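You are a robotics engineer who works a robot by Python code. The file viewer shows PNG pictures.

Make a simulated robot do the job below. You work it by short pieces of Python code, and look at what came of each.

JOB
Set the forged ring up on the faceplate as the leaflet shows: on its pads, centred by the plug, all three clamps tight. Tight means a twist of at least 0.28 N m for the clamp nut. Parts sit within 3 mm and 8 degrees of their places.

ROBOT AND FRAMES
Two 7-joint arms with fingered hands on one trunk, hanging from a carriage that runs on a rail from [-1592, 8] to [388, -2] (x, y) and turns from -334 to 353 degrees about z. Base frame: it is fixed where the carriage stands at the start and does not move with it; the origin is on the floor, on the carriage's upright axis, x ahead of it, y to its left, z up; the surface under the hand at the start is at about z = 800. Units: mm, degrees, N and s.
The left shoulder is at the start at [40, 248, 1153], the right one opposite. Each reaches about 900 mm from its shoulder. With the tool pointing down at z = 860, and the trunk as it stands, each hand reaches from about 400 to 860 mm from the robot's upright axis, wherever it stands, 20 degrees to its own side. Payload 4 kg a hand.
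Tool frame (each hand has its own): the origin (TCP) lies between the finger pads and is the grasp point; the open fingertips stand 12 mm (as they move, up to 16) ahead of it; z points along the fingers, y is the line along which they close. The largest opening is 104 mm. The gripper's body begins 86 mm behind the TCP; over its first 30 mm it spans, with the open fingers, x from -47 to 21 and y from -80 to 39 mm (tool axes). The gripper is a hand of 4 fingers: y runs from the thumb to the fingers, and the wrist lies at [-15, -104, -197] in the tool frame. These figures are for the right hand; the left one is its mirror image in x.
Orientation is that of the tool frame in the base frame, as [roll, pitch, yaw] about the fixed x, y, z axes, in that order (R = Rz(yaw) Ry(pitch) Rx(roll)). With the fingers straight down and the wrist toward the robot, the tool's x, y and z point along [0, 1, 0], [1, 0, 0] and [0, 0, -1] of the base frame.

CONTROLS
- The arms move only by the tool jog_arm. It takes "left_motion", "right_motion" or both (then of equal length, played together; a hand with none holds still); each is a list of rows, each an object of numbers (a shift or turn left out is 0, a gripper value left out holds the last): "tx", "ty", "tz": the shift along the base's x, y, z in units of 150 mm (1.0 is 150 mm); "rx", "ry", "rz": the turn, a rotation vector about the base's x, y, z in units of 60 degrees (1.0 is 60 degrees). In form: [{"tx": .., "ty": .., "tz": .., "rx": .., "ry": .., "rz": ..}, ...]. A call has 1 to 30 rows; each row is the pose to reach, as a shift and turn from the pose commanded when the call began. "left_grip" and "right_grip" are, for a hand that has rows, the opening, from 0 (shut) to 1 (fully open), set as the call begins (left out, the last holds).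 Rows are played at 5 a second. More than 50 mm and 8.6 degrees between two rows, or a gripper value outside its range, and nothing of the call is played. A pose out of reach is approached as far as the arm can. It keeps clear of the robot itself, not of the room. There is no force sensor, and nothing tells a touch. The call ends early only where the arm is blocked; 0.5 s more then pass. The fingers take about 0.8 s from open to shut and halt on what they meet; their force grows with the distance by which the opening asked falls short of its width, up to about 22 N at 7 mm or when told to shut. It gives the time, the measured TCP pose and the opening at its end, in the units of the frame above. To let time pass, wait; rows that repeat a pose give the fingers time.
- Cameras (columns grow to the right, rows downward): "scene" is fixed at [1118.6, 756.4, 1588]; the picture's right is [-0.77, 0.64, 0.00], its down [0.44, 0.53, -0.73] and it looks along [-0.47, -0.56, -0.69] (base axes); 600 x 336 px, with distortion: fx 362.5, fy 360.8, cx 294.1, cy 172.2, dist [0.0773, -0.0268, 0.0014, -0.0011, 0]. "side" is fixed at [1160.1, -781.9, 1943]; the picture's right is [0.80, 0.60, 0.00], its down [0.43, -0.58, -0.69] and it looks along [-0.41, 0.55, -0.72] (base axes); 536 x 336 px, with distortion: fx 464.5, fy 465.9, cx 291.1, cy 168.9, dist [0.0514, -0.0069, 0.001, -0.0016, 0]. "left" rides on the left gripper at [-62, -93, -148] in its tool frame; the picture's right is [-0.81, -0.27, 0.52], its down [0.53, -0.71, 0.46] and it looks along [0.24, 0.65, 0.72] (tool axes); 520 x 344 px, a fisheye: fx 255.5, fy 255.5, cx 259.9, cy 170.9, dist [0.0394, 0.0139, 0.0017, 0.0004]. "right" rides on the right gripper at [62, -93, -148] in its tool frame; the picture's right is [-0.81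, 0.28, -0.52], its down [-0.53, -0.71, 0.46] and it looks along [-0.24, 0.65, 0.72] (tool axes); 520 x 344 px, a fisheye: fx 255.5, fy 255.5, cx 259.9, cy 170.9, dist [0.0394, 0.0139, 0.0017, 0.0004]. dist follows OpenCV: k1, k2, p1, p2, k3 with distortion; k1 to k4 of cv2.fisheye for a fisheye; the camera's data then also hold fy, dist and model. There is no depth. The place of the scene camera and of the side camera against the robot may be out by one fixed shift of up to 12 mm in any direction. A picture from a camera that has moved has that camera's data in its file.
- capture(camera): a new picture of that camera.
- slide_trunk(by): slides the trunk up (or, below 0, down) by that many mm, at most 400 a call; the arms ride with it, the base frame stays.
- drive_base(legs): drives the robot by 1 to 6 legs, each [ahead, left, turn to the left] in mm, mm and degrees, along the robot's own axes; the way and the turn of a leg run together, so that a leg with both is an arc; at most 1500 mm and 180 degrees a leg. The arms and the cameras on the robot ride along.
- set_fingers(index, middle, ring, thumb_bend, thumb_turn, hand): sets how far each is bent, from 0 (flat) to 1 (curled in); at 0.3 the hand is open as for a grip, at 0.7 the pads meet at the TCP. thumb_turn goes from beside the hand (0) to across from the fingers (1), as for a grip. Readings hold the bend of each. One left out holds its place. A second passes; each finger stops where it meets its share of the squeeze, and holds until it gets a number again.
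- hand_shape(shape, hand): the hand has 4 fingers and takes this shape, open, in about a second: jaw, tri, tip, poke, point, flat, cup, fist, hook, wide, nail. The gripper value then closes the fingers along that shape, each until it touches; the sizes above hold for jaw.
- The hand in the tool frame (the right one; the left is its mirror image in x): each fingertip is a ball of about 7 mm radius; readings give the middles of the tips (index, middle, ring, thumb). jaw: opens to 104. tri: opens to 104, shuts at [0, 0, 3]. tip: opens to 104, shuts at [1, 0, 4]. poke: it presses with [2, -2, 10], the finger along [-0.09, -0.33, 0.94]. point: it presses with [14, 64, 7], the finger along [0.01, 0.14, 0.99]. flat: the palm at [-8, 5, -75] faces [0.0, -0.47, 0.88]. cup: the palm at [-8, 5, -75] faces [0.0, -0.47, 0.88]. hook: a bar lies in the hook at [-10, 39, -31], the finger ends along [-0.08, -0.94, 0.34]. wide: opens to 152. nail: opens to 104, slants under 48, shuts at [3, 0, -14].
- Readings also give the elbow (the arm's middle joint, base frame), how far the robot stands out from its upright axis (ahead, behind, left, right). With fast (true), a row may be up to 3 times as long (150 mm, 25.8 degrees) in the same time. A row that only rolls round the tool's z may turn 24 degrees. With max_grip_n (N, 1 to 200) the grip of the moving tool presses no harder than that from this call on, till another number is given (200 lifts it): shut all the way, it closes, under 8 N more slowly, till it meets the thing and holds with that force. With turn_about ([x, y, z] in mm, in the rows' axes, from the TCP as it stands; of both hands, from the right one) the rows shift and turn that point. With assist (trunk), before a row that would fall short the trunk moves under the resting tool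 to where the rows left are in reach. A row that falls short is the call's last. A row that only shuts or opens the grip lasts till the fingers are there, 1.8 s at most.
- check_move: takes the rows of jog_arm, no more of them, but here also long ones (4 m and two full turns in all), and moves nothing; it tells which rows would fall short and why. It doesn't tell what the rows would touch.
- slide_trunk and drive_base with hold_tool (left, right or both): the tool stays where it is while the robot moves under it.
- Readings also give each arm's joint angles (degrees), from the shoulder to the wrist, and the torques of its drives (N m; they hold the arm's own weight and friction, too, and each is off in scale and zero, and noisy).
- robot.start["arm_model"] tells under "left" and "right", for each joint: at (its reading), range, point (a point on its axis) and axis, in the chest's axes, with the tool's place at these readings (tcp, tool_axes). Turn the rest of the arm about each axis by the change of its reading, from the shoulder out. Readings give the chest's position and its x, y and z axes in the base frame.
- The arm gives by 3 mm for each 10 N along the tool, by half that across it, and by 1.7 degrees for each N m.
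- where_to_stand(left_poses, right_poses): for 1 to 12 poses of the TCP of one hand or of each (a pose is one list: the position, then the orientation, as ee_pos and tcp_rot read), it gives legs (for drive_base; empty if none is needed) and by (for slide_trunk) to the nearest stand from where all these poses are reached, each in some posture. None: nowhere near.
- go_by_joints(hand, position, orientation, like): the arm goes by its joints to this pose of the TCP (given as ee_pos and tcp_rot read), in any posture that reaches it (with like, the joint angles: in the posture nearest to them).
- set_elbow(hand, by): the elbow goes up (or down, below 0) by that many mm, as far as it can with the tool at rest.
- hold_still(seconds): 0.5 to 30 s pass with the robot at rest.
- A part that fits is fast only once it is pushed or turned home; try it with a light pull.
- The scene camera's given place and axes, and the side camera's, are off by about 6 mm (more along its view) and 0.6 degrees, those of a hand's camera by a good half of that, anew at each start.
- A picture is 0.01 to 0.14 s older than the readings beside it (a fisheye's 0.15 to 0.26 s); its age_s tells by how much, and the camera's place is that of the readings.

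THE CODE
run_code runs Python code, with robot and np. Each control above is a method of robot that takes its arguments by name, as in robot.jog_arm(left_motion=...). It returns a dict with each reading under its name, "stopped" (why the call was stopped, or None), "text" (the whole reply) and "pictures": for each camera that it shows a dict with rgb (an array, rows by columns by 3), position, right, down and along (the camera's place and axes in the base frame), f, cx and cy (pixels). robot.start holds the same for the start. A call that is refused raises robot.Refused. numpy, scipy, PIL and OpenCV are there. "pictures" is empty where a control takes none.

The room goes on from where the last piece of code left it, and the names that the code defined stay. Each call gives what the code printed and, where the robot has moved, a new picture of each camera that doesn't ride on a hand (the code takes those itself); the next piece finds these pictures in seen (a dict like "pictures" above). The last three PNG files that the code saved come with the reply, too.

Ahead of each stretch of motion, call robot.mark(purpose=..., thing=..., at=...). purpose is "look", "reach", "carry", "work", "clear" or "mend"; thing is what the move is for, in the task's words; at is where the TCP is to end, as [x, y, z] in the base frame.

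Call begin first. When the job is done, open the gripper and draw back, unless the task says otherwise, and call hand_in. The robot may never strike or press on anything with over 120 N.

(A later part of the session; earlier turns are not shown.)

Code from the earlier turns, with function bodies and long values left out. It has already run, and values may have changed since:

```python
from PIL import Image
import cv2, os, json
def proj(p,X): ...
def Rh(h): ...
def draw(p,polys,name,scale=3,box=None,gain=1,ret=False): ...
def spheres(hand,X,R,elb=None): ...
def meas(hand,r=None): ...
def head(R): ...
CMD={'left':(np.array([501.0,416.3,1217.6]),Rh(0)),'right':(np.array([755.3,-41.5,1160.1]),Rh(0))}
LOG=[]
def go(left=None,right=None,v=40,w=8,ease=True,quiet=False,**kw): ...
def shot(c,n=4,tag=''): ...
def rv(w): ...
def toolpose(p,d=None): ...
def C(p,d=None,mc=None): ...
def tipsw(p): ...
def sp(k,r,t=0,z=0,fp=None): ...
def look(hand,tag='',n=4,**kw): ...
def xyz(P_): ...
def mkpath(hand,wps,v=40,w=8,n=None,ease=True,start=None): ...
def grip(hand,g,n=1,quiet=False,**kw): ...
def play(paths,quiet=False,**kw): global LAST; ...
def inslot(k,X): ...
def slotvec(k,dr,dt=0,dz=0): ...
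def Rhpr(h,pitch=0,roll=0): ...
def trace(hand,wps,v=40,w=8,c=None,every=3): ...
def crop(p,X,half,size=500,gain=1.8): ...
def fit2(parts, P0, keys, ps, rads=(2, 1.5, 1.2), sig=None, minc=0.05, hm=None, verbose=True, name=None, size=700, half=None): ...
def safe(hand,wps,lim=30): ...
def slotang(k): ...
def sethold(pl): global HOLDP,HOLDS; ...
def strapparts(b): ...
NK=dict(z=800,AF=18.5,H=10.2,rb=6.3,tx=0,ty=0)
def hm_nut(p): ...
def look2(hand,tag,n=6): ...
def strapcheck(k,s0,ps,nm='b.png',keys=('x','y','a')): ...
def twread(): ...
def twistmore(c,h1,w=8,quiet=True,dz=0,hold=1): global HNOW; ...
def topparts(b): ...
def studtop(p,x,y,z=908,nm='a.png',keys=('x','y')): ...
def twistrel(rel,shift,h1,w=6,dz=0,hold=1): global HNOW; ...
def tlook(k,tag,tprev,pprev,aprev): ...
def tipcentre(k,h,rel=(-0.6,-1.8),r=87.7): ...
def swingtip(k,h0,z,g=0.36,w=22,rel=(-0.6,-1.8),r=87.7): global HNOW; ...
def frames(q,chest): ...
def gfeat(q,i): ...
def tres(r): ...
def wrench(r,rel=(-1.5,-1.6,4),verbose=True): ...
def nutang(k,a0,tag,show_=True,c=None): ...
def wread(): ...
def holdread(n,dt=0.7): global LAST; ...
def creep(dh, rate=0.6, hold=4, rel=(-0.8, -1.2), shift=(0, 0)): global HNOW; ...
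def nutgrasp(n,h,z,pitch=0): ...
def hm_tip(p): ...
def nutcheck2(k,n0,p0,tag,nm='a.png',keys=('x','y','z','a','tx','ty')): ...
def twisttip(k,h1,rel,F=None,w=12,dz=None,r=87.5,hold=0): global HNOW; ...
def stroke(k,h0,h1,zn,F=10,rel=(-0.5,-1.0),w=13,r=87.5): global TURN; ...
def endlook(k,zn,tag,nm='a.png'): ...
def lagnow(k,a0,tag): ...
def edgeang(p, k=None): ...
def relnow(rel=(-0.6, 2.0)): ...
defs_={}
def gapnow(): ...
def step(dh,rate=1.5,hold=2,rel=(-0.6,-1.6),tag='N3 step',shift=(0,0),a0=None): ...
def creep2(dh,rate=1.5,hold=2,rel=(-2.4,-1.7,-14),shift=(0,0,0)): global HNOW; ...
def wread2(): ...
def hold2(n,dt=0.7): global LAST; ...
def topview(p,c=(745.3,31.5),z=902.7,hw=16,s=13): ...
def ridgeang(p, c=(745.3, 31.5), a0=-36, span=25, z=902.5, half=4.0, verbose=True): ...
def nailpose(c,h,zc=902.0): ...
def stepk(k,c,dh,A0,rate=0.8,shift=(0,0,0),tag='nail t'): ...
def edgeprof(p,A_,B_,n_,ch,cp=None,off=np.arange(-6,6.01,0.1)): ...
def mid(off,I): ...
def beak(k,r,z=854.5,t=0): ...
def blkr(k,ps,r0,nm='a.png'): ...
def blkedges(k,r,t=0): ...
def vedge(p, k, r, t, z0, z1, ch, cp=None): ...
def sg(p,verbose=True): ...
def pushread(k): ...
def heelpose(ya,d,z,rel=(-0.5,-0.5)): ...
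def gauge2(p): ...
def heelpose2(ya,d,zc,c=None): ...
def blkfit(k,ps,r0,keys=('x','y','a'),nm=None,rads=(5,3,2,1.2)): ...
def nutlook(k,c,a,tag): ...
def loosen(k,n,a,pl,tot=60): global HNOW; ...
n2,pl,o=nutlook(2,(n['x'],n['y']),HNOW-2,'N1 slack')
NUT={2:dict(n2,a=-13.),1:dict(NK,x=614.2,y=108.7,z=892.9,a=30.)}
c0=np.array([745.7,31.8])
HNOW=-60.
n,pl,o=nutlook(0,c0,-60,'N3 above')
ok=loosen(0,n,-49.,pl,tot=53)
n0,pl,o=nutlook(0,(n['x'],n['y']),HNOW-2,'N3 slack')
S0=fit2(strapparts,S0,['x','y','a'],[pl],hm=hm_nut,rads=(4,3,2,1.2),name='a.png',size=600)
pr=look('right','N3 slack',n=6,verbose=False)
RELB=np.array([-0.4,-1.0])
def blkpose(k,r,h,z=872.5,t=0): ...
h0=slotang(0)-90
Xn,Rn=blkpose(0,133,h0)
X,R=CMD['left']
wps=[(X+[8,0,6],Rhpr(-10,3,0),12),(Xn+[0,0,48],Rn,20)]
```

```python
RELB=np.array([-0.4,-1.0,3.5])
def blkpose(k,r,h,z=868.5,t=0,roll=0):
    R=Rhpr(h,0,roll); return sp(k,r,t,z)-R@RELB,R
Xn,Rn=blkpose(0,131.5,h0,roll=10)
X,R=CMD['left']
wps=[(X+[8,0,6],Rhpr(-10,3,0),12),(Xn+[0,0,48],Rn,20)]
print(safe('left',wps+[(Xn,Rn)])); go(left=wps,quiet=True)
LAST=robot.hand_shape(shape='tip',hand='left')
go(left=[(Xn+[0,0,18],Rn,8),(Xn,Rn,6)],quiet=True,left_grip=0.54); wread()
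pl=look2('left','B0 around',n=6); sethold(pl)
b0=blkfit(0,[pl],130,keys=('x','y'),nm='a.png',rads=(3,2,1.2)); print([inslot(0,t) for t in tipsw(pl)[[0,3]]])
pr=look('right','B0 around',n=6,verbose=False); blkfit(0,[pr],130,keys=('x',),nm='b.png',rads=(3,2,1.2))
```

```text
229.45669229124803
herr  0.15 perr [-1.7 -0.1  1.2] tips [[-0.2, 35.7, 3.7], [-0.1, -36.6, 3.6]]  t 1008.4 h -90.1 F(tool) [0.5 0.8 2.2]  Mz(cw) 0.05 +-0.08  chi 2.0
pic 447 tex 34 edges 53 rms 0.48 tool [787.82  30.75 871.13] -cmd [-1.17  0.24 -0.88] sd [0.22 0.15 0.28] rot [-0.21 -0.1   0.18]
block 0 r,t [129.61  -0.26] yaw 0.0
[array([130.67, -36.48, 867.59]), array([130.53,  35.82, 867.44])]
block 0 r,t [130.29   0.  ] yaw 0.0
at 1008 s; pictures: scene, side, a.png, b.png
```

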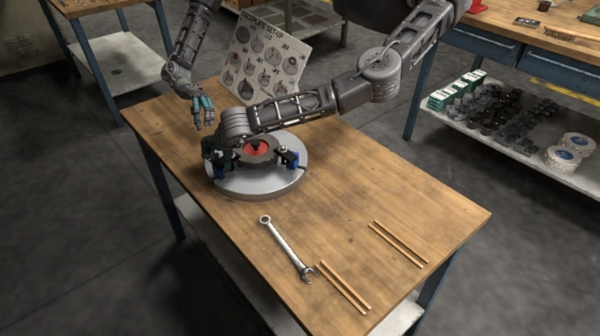

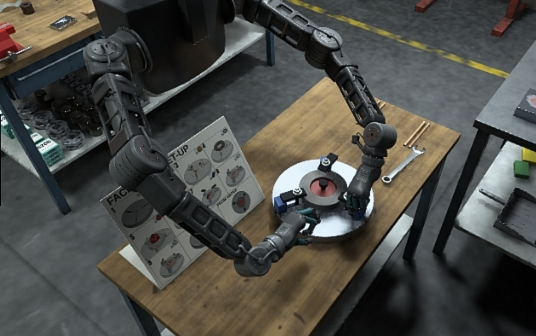

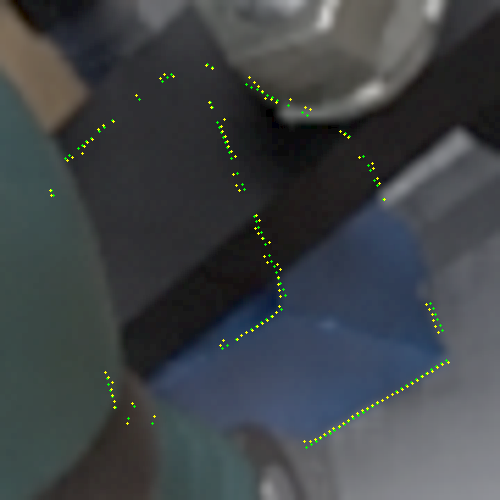

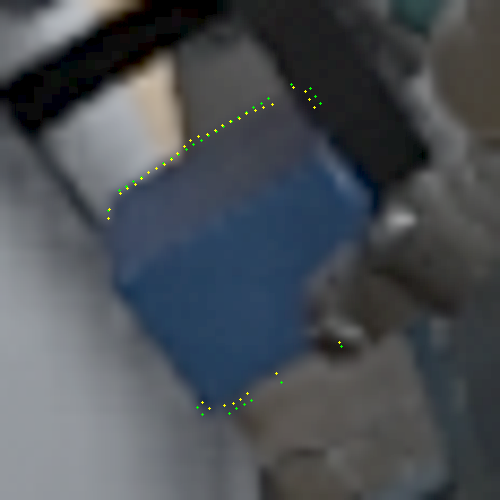

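```python
import inspect
pl=look2('left','mend blk0 pre'); sethold(pl)
pr=look('right','mend pre')
ps=shot('scene',6); pd=shot('side',6)
b0=blkfit(0,[pl],130,nm='a.png')
b0r=blkfit(0,[pr],130,keys=('x','y'))
b2=blkfit(2,[pr],141.5)
Image.fromarray(np.vstack([np.array(Image.fromarray(pl['rgb']).resize((1040,688),Image.BICUBIC)),np.array(Image.fromarray(pr['rgb']).resize((1040,688),Image.BICUBIC))])).save('b.png')
print(np.array([inslot(0,t) for t in tipsw(pl)]))
print('off',toolpose(pl)[0]-pl['cmd'][0])
Image.fromarray(np.hstack([crop(ps,(657,32,870),60,700),crop(pd,(657,32,870),60,700)])).save('c.png')
```

```text
pic 449 tex 34 edges 56 rms 0.57 tool [787.87  30.74 871.1 ] -cmd [-1.13  0.23 -0.92] sd [0.22 0.15 0.28] rot [-0.22 -0.08  0.18]
pic 450 tex 22 edges 110 rms 0.98 tool [ 733.79 -137.8   898.77] -cmd [-1.21  0.2   0.77] sd [0.17 0.17 0.1 ] rot [ 0.12  0.09 -0.07]
block 0 r,t [129.04  -0.97] yaw -5.8
block 0 r,t [135.24  13.41] yaw 0.0
block 2 r,t [140.85  -1.79] yaw -5.2
[[130.72 -36.49 867.56]
 [130.98   2.01 918.97]
 [145.44   7.3  930.06]
 [130.58  35.81 867.4 ]]
off [-1.13  0.23 -0.92]
at 1008 s; pictures: a.png, b.png, c.png
```

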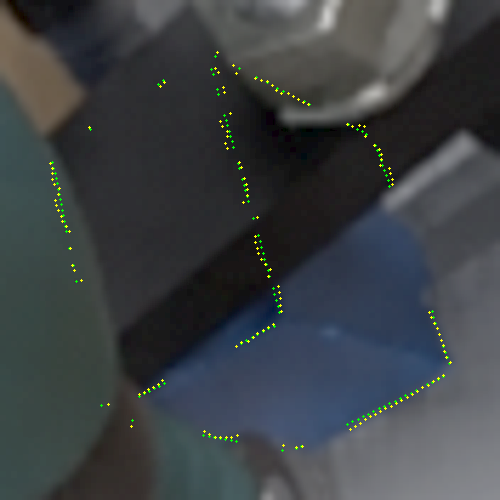

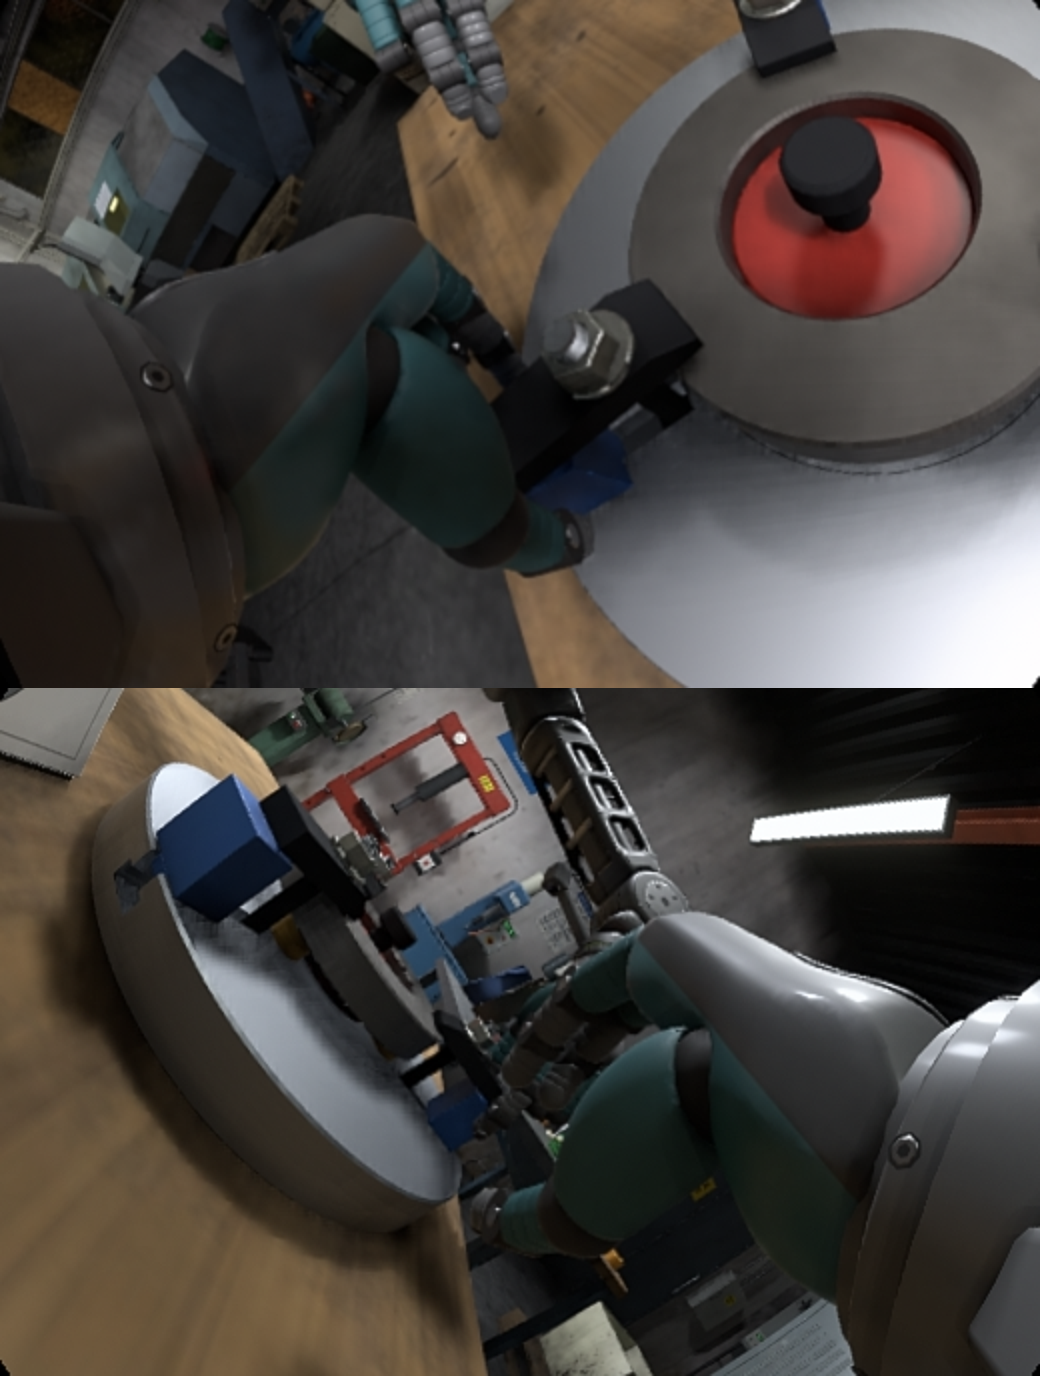

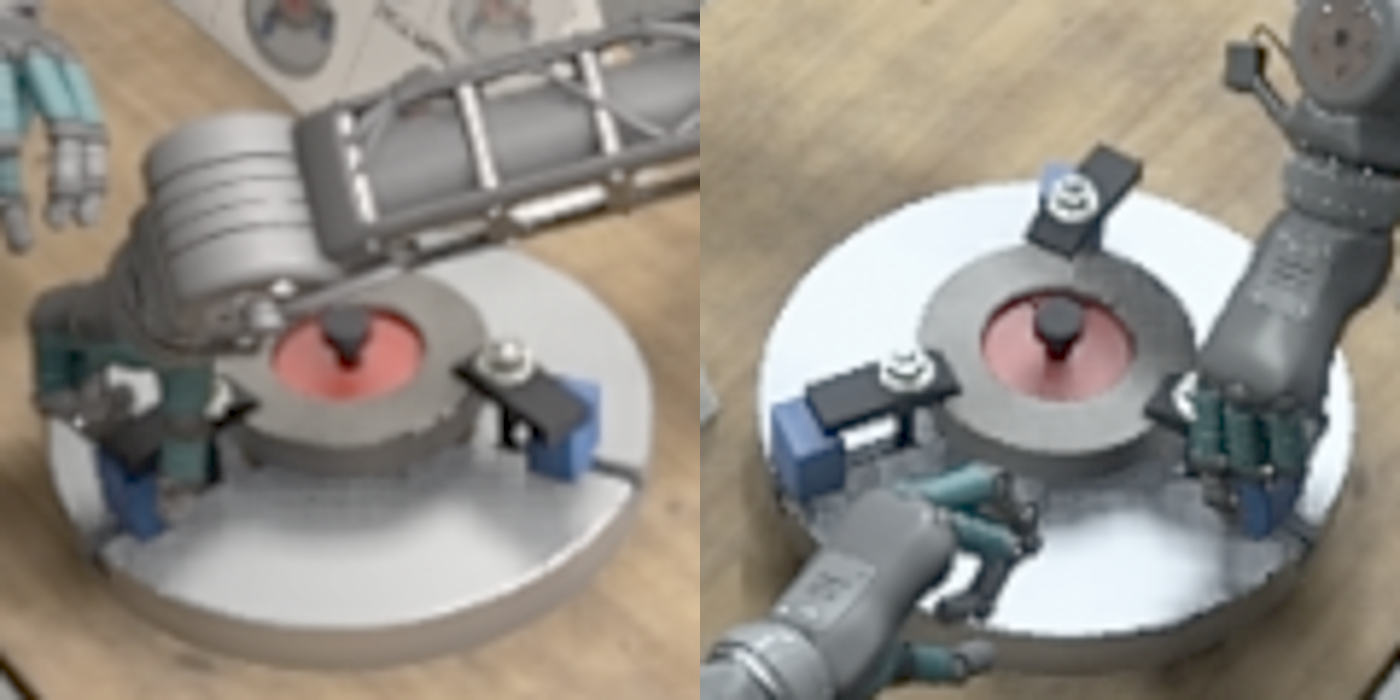

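```python
def blkov(p,k,rs,half=45,size=700,t=0,gain=1.8,z=856):
    cp=C(p); c=np.round(proj(cp,np.array([sp(k,rs[0],0,z)]))[0]).astype(int); out=[]
    for r in rs:
        im=draw(cp,[(e,0) for e in blkedges(k,r,t)],None,size/(2*half),(c[0]-half,c[1]-half,c[0]+half,c[1]+half),gain,True); out.append(cv2.resize(im,(size,size)))
    return np.hstack(out)
Image.fromarray(np.vstack([blkov(pl,0,[129,130.5]),blkov(pr,0,[129,130.5],half=30)])).save('a.png')
```

```text
at 1008 s; pictures: a.png
```

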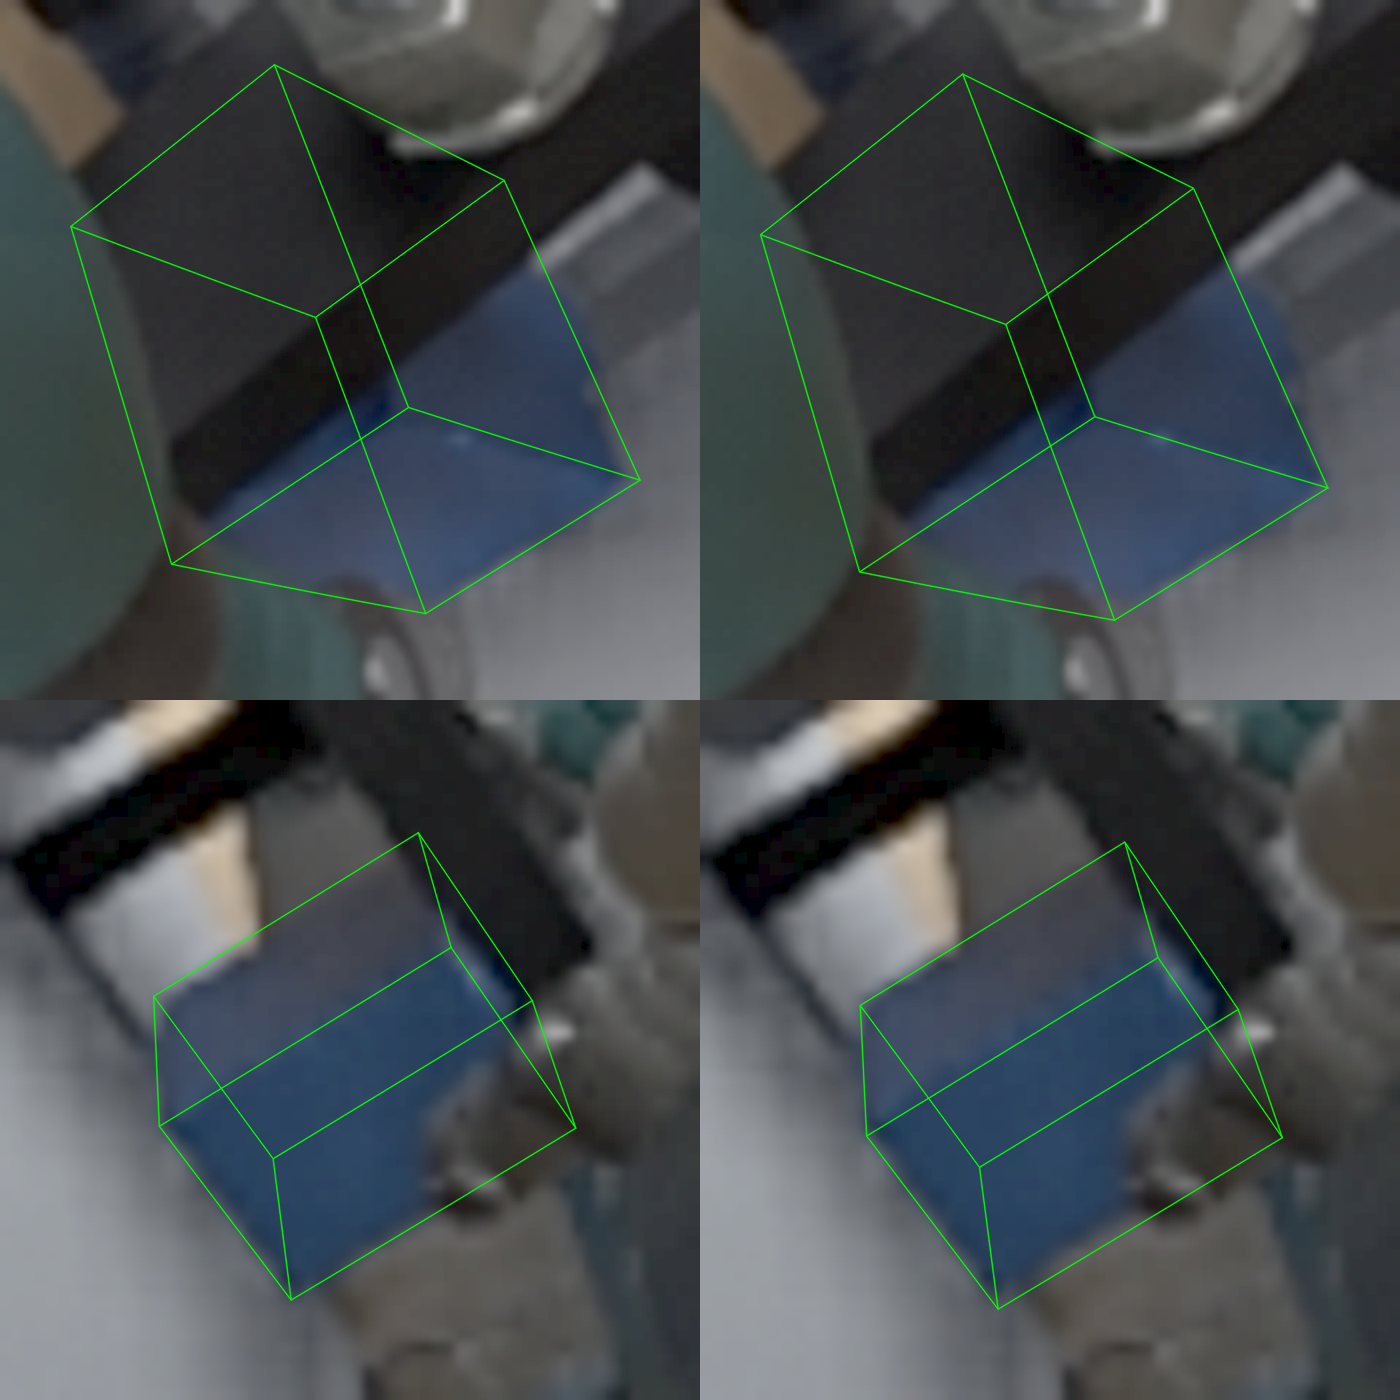

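```python
X,R=CMD['left']; X1=X+slotvec(0,-5.9)
robot.mark(purpose='mend',thing='step block under the first strap',at=[float(v) for v in X1])
grip('left',0.0,max_grip_n=8,quiet=True); print(LAST['time_s'],LAST['left_opening'],LAST['left_fingertips'],meas('left')[0]-X)
if 33<LAST['left_opening']<41:
    play({'left':[(X+(X1-X)*s,R) for s in (0.15,0.4,0.65,0.88,1,1)]},True); print(LAST['time_s'],LAST['left_opening'],LAST['left_fingertips'],meas('left')[0]-X1)
grip('left',0.54,n=2,max_grip_n=200)
pl=look2('left','mend blk0 post'); sethold(pl); pr=look('right','mend blk0 post')
Image.fromarray(np.vstack([blkov(pl,0,[124,125.5]),blkov(pr,0,[124,125.5],half=30)])).save('a.png')
```

```text
1010.2 33.5 [[0.0, 23.4, 4.1], [9.2, -4.4, -52.0], [24.8, -6.7, -59.2], [0.0, -25.0, 2.5]] [-1.6   0.09 -1.62]
1011.6 32.1 [[0.0, 23.4, 4.1], [8.9, -1.9, -58.5], [25.1, -3.6, -66.3], [0.9, -25.1, 2.9]] [ 2.1   0.06 -1.32]
t 1013.2 left [783.1  31.5 872. ] h -90.5 open 57.2 err [ 0.    0.96 -0.02] [-0.1   0.1  -0.24] 
     q [70.0, 14.4, -84.9, 47.2, 108.4, -52.4, -75.0] elb [464.3, 298.9, 1158.5] chest [120.8, -0.7, 1263.4] 
     tips [[0.0, 35.6, 4.8], [8.9, -3.9, -46.4], [24.7, -7.9, -56.1], [-0.6, -36.2, 3.3]] turn [20.0, -30.0]
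pic 453 tex 29 edges 54 rms 0.58 tool [783.1   30.9  871.43] -cmd [-0.    0.36 -0.59] sd [0.25 0.17 0.3 ] rot [ 0.    0.16 -0.25]
pic 454 tex 21 edges 111 rms 1.00 tool [ 733.87 -137.71  898.64] -cmd [-1.13  0.29  0.64] sd [0.17 0.17 0.1 ] rot [ 0.19  0.09 -0.04]
at 1013 s; pictures: scene, side, a.png
```

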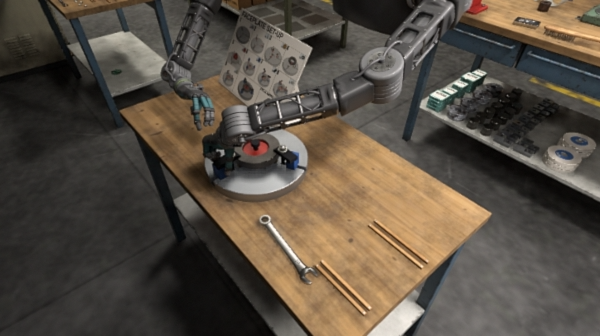

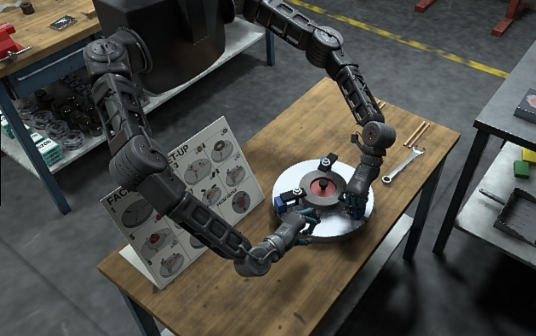

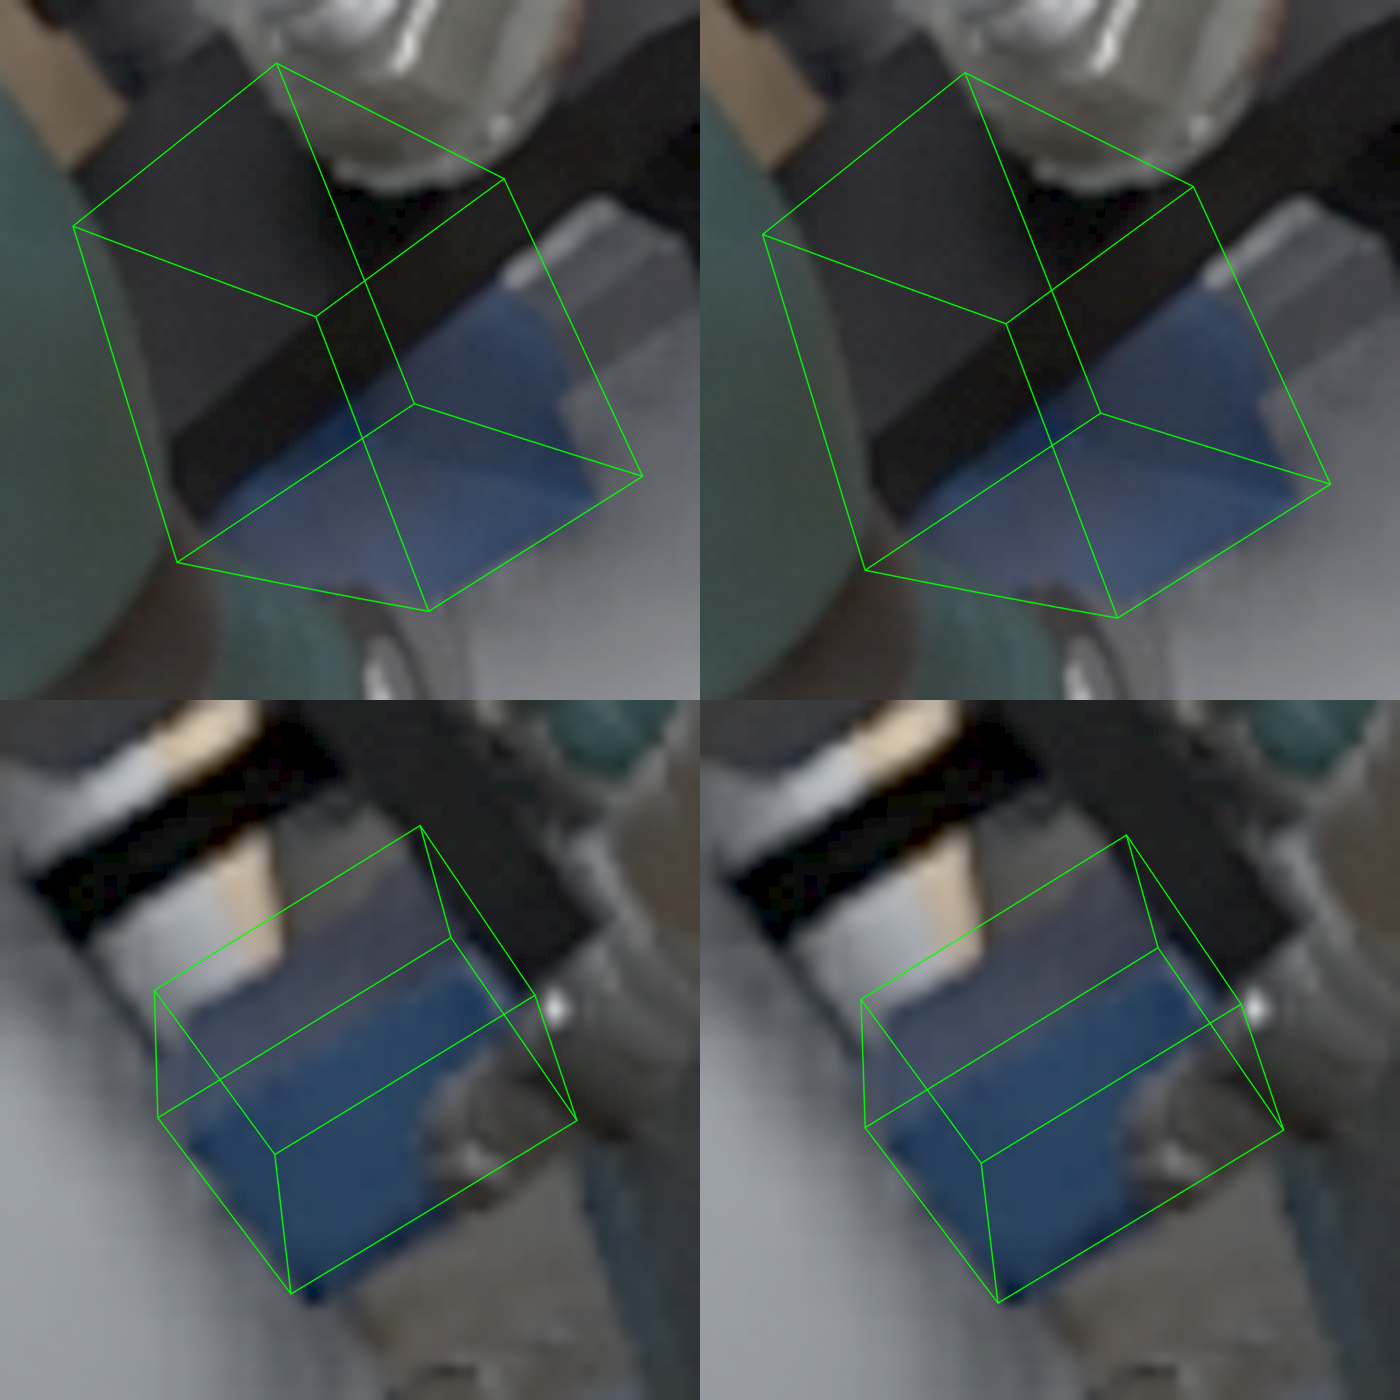

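```python
Image.fromarray(np.vstack([blkov(pl,0,[128,129.5]),blkov(pr,0,[128,129.5],half=30)])).save('a.png')
s0=strapcheck(0,S0,[pl],nm='b.png')
Image.fromarray(crop(pr,(783,31,890),60,1000)).save('c.png')
for l in LOG[-3:]: wrench(l['r'],rel=(0,0,3.5))
```

```text
x=745.89(0.05) y=30.45(0.04) a=3.99(0.10) n 270 rms 0.75
strap 0 r,t [88.18 -1.27] yaw 4.3
t 1010.2 h -90.1 F(tool) [-0.  -0.2  0.6]  Mz(cw) 0.09 +-0.08  chi 1.2
t 1011.6 h -90.3 F(tool) [-4.  -1.2 -1.2]  Mz(cw) 0.10 +-0.08  chi 1.5
t 1013.2 h -90.5 F(tool) [0.  0.7 0.8]  Mz(cw) 0.01 +-0.08  chi 0.9
at 1013 s; pictures: a.png, b.png, c.png
```

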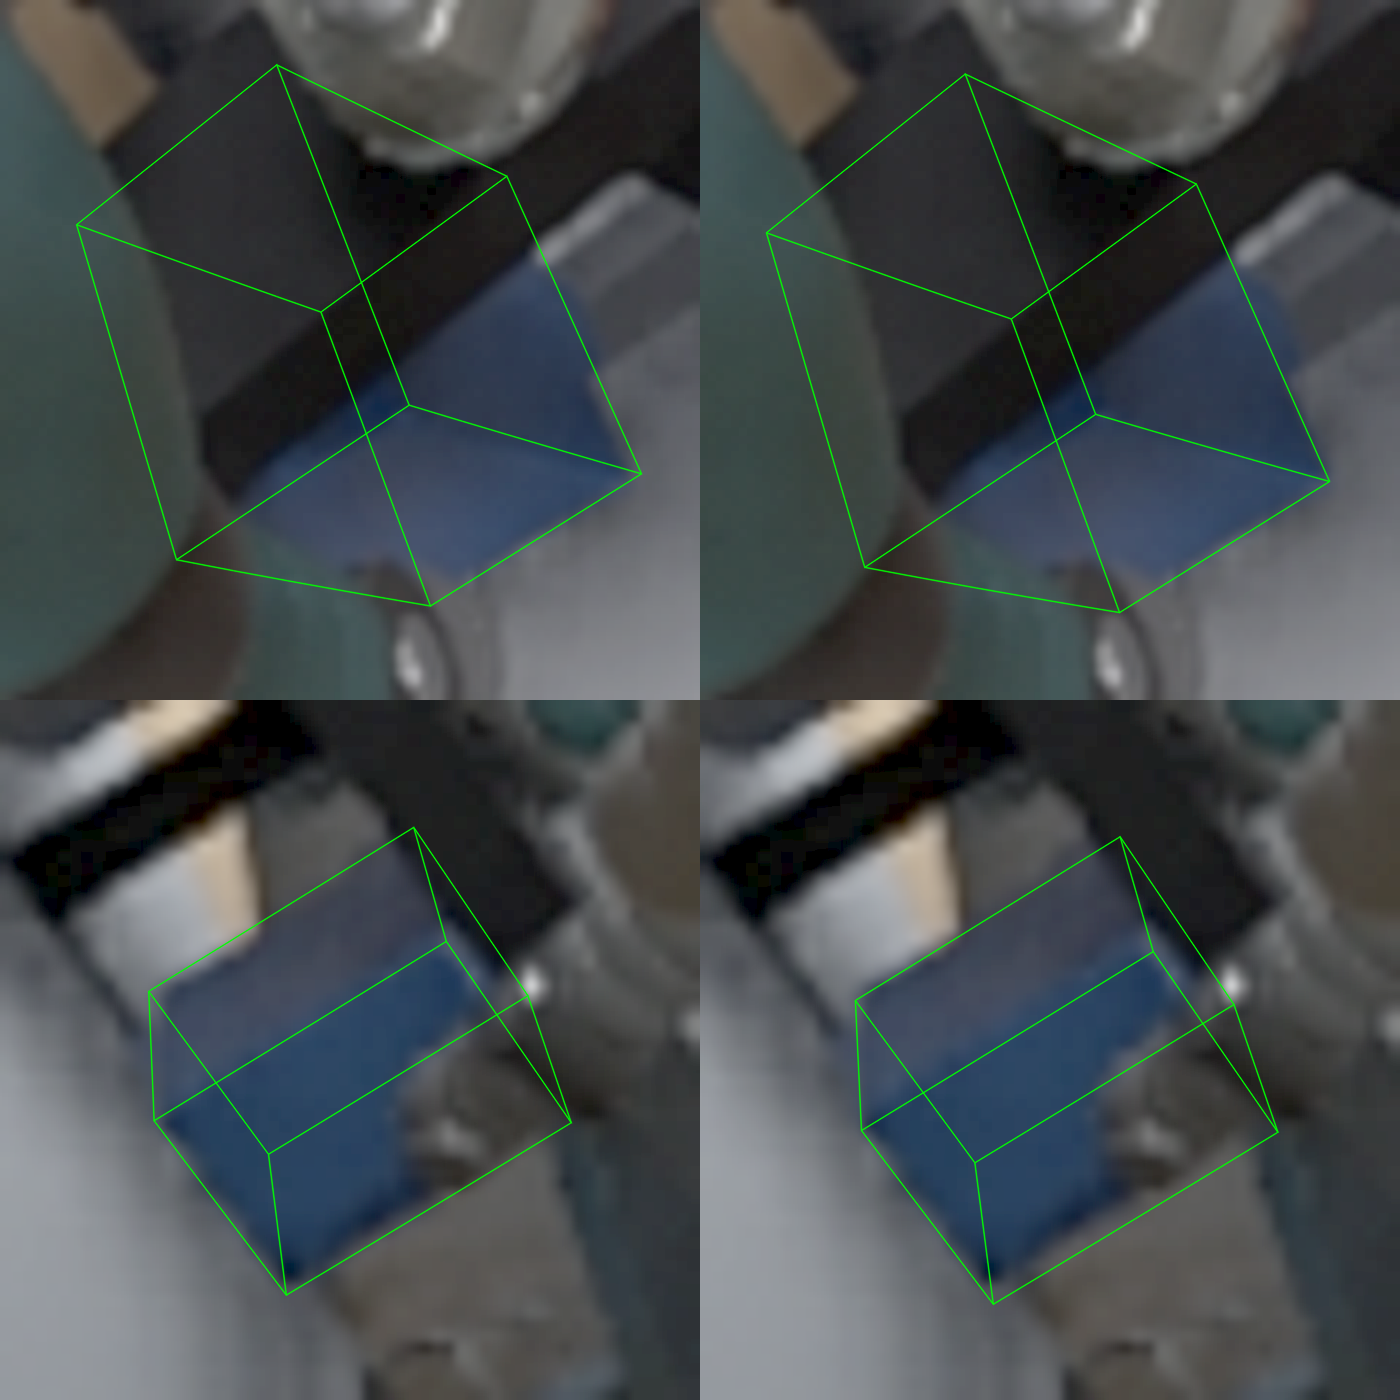

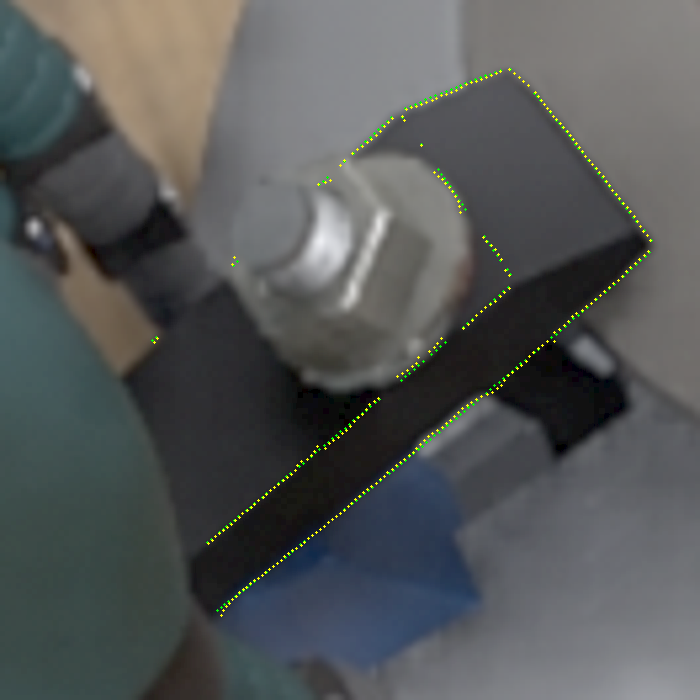

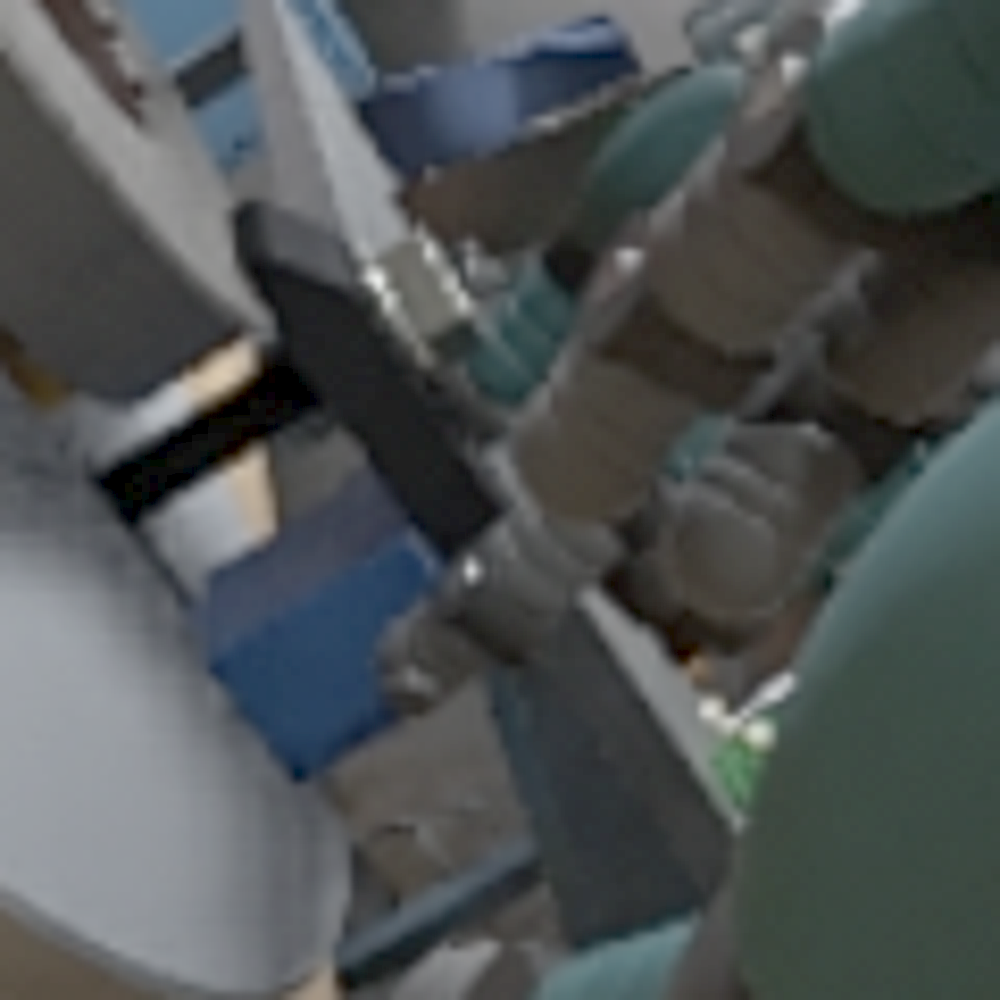

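```python
def tipmid():
    X,R=meas('left'); t=np.array(LAST['left_fingertips']); return X+R@((t[0]+t[3])/2)
def slideblk(k,dr,fn=10,lead=3.0,give=0.7,maxit=4,og=0.54):
    X,R=CMD['left']; u=slotvec(k,1.0)*np.sign(dr)
    grip('left',0.0,max_grip_n=fn,quiet=True); m0=tipmid(); print('pinch',LAST['time_s'],LAST['left_opening'],'gap %.1f'%gapnow(),inslot(k,m0))
    if 45<gapnow()<54:
        done=0; c=0
        for it in range(maxit):
            rem=abs(dr)+give-done
            if rem<0.35: break
            step=rem+(lead if it==0 else 0); step=min(step,abs(dr)+give+7-c)
            if step<0.2: break
            n=max(2,int(np.ceil(step/1.6))); ss=np.r_[np.sin(np.arange(1,n+1)/n*np.pi/2),1]
            play({'left':[(X+u*(c+step*s),R) for s in ss]},True); c+=step; done=(tipmid()-m0)@u
            print('  cmd %.1f done %.1f'%(c,done),inslot(k,tipmid()),'gap %.1f'%gapnow(),end=' '); w=wrench(LAST,rel=(0,0,3.5))
            if abs(w[:3]@u)>14 or abs(tipmid()[2]-m0[2])>3: break
    grip('left',og,n=2,max_grip_n=200,quiet=True)
robot.mark(purpose='mend',thing='step block under the first strap',at=[float(v) for v in CMD['left'][0]+slotvec(0,-7.5)])
slideblk(0,-4.8,lead=2.0)
pl=look2('left','mend blk0 post2'); sethold(pl); pr=look('right','mend blk0 post2')
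Image.fromarray(np.vstack([blkov(pl,0,[124,125.5]),blkov(pr,0,[124,125.5],half=30)])).save('a.png')
s0=strapcheck(0,S0,[pl],nm=None)
```

```text
pinch 1014.8 33.6 gap 47.7 [126.54   0.2  869.21]
  cmd 7.5 done 5.8 [120.77   0.63 867.26] gap 46.6 t 1016.1 h -90.4 F(tool) [-3.8 -1.1 -1.5]  Mz(cw) 0.11 +-0.08  chi 1.7
pic 455 tex 24 edges 55 rms 0.59 tool [775.25  30.95 871.26] -cmd [-0.35  0.37 -0.75] sd [0.24 0.15 0.26] rot [ 0.03  0.12 -0.21]
pic 456 tex 22 edges 118 rms 0.99 tool [ 733.97 -137.89  898.64] -cmd [-1.03  0.11  0.64] sd [0.18 0.17 0.1 ] rot [ 0.15  0.1  -0.02]
x=745.56(0.05) y=30.43(0.04) a=4.09(0.12) n 244 rms 0.73
strap 0 r,t [87.85 -1.29] yaw 4.4
at 1018 s; pictures: scene, side, a.png
```

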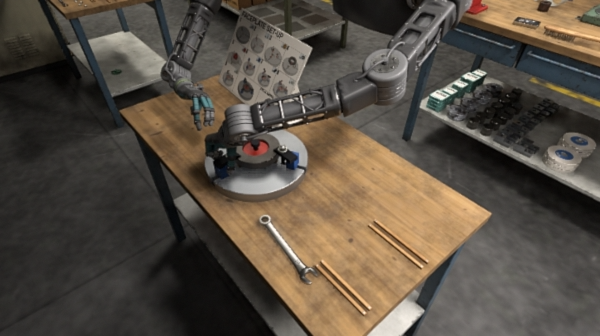

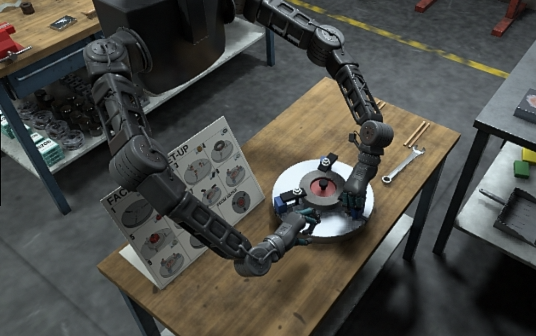

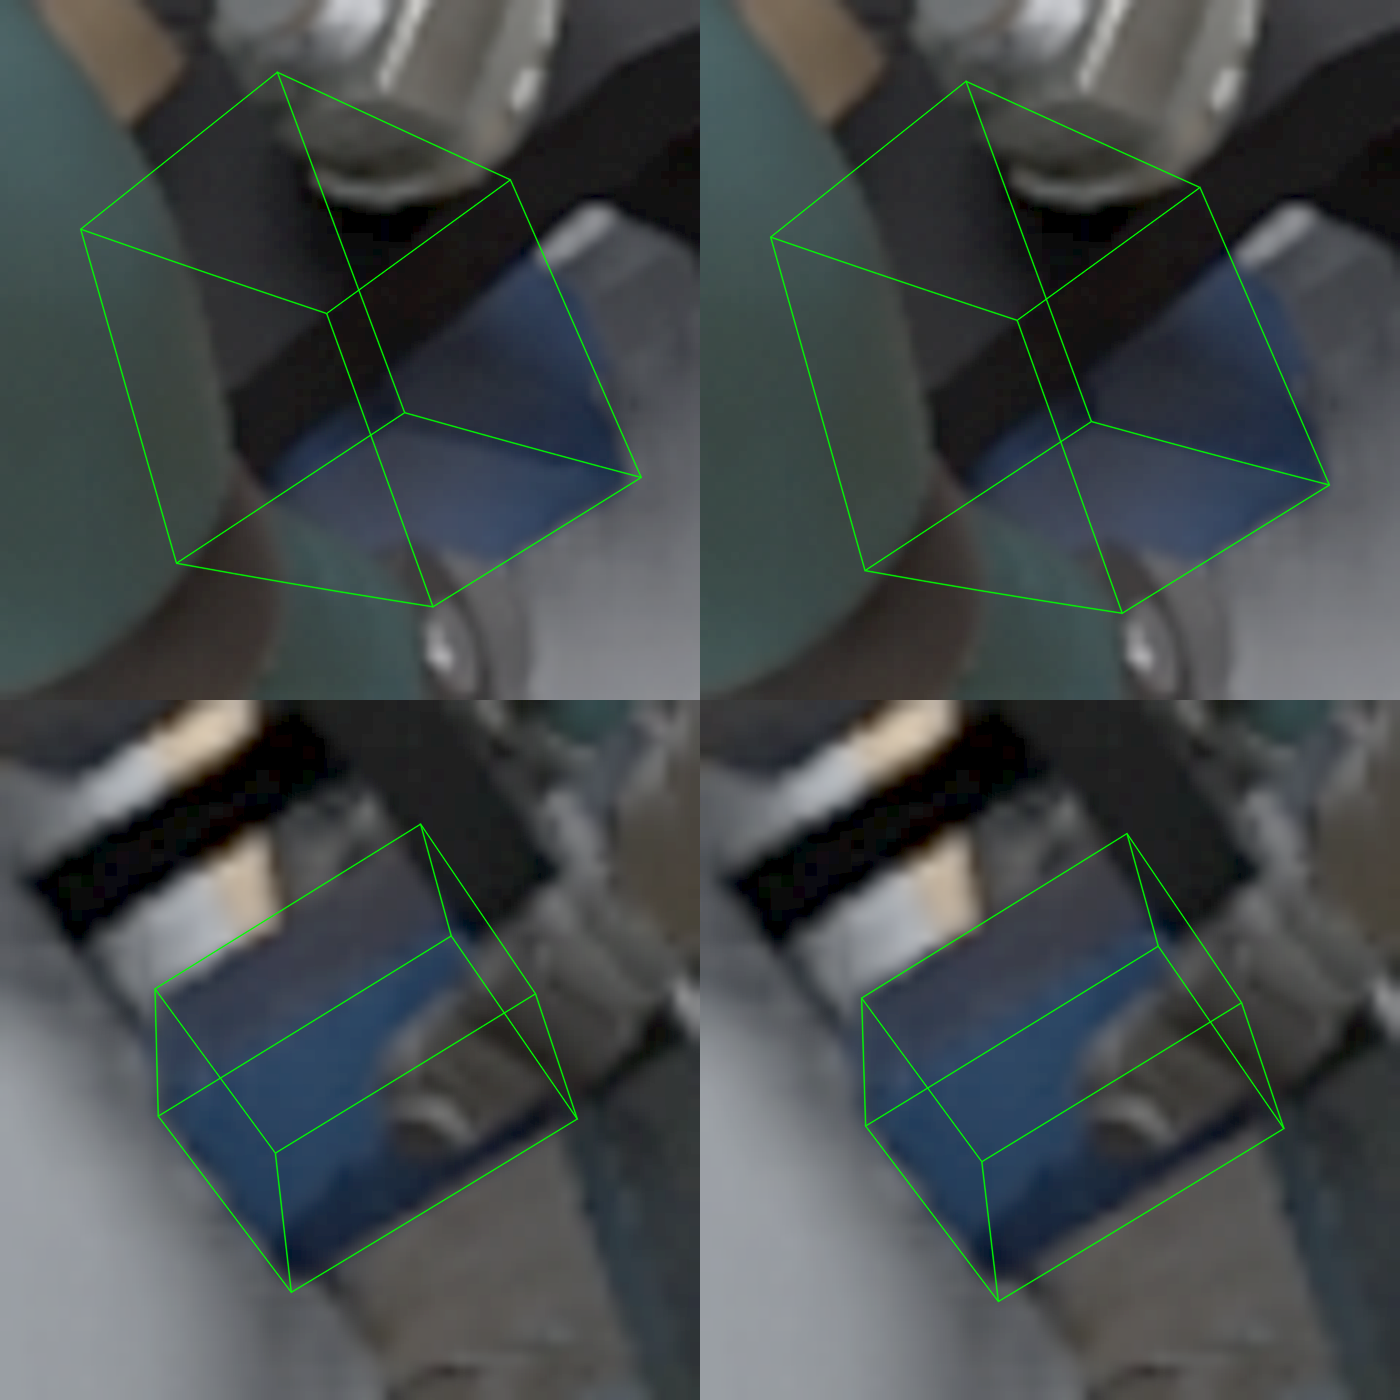

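```python
Image.fromarray(blkov(pr,2,[140,141.5],half=70)).save('a.png')
h2=slotang(2)+90
X,R=CMD['left']
Xb,Rb=blkpose(2,145.5,h2,roll=8)
Xup=X+[0,0,55]; Xh=Xb+[0,0,62]
wps=[(X+[0,0,25],R),(Xup+[-8,-5,3],R),(Xh+[10,8,3],Rb),(Xb+[0,0,35],Rb),(Xb,Rb)]
print(safe('left',wps))
trace('left',wps,v=30,w=6)
Pr,rr=spheres('right',*CMD['right'])
def dhand(wps):
    d=[]
    for X_,R_ in mkpath('left',wps,20,6,ease=False):
        P_,r_=spheres('left',X_,R_); d.append((np.linalg.norm(P_[:,None]-Pr[None],axis=2)-r_[:,None]-rr[None]).min())
    return min(d)
print(dhand(wps))
```

```text
44.383248875921964
0 True [775.  30. 900.] h -90 [ 72.  18. -86.  55. 107. -52. -69.] elb [ 464.  320. 1169.] leaf arm 322 hand 283
3 True [736.   5. 931.] h -79 [ 78.  25. -93.  75.  95. -43. -38.] elb [ 461.  356. 1197.] leaf arm 324 hand 258
6 True [687. -26. 933.] h -62 [  84.   25. -102.   91.   68.  -39.   11.] elb [ 464.  360. 1223.] leaf arm 249 hand 179
9 True [638. -58. 935.] h -45 [  82.   22. -101.  101.   46.  -54.   47.] elb [ 470.  339. 1214.] leaf arm 174 hand 116
12 True [592. -89. 927.] h -30 [  79.   14. -101.  104.   38.  -71.   69.] elb [ 475.  298. 1195.] leaf arm 110 hand 77
22.234430404509666
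at 1018 s; pictures: scene, side, a.png
```

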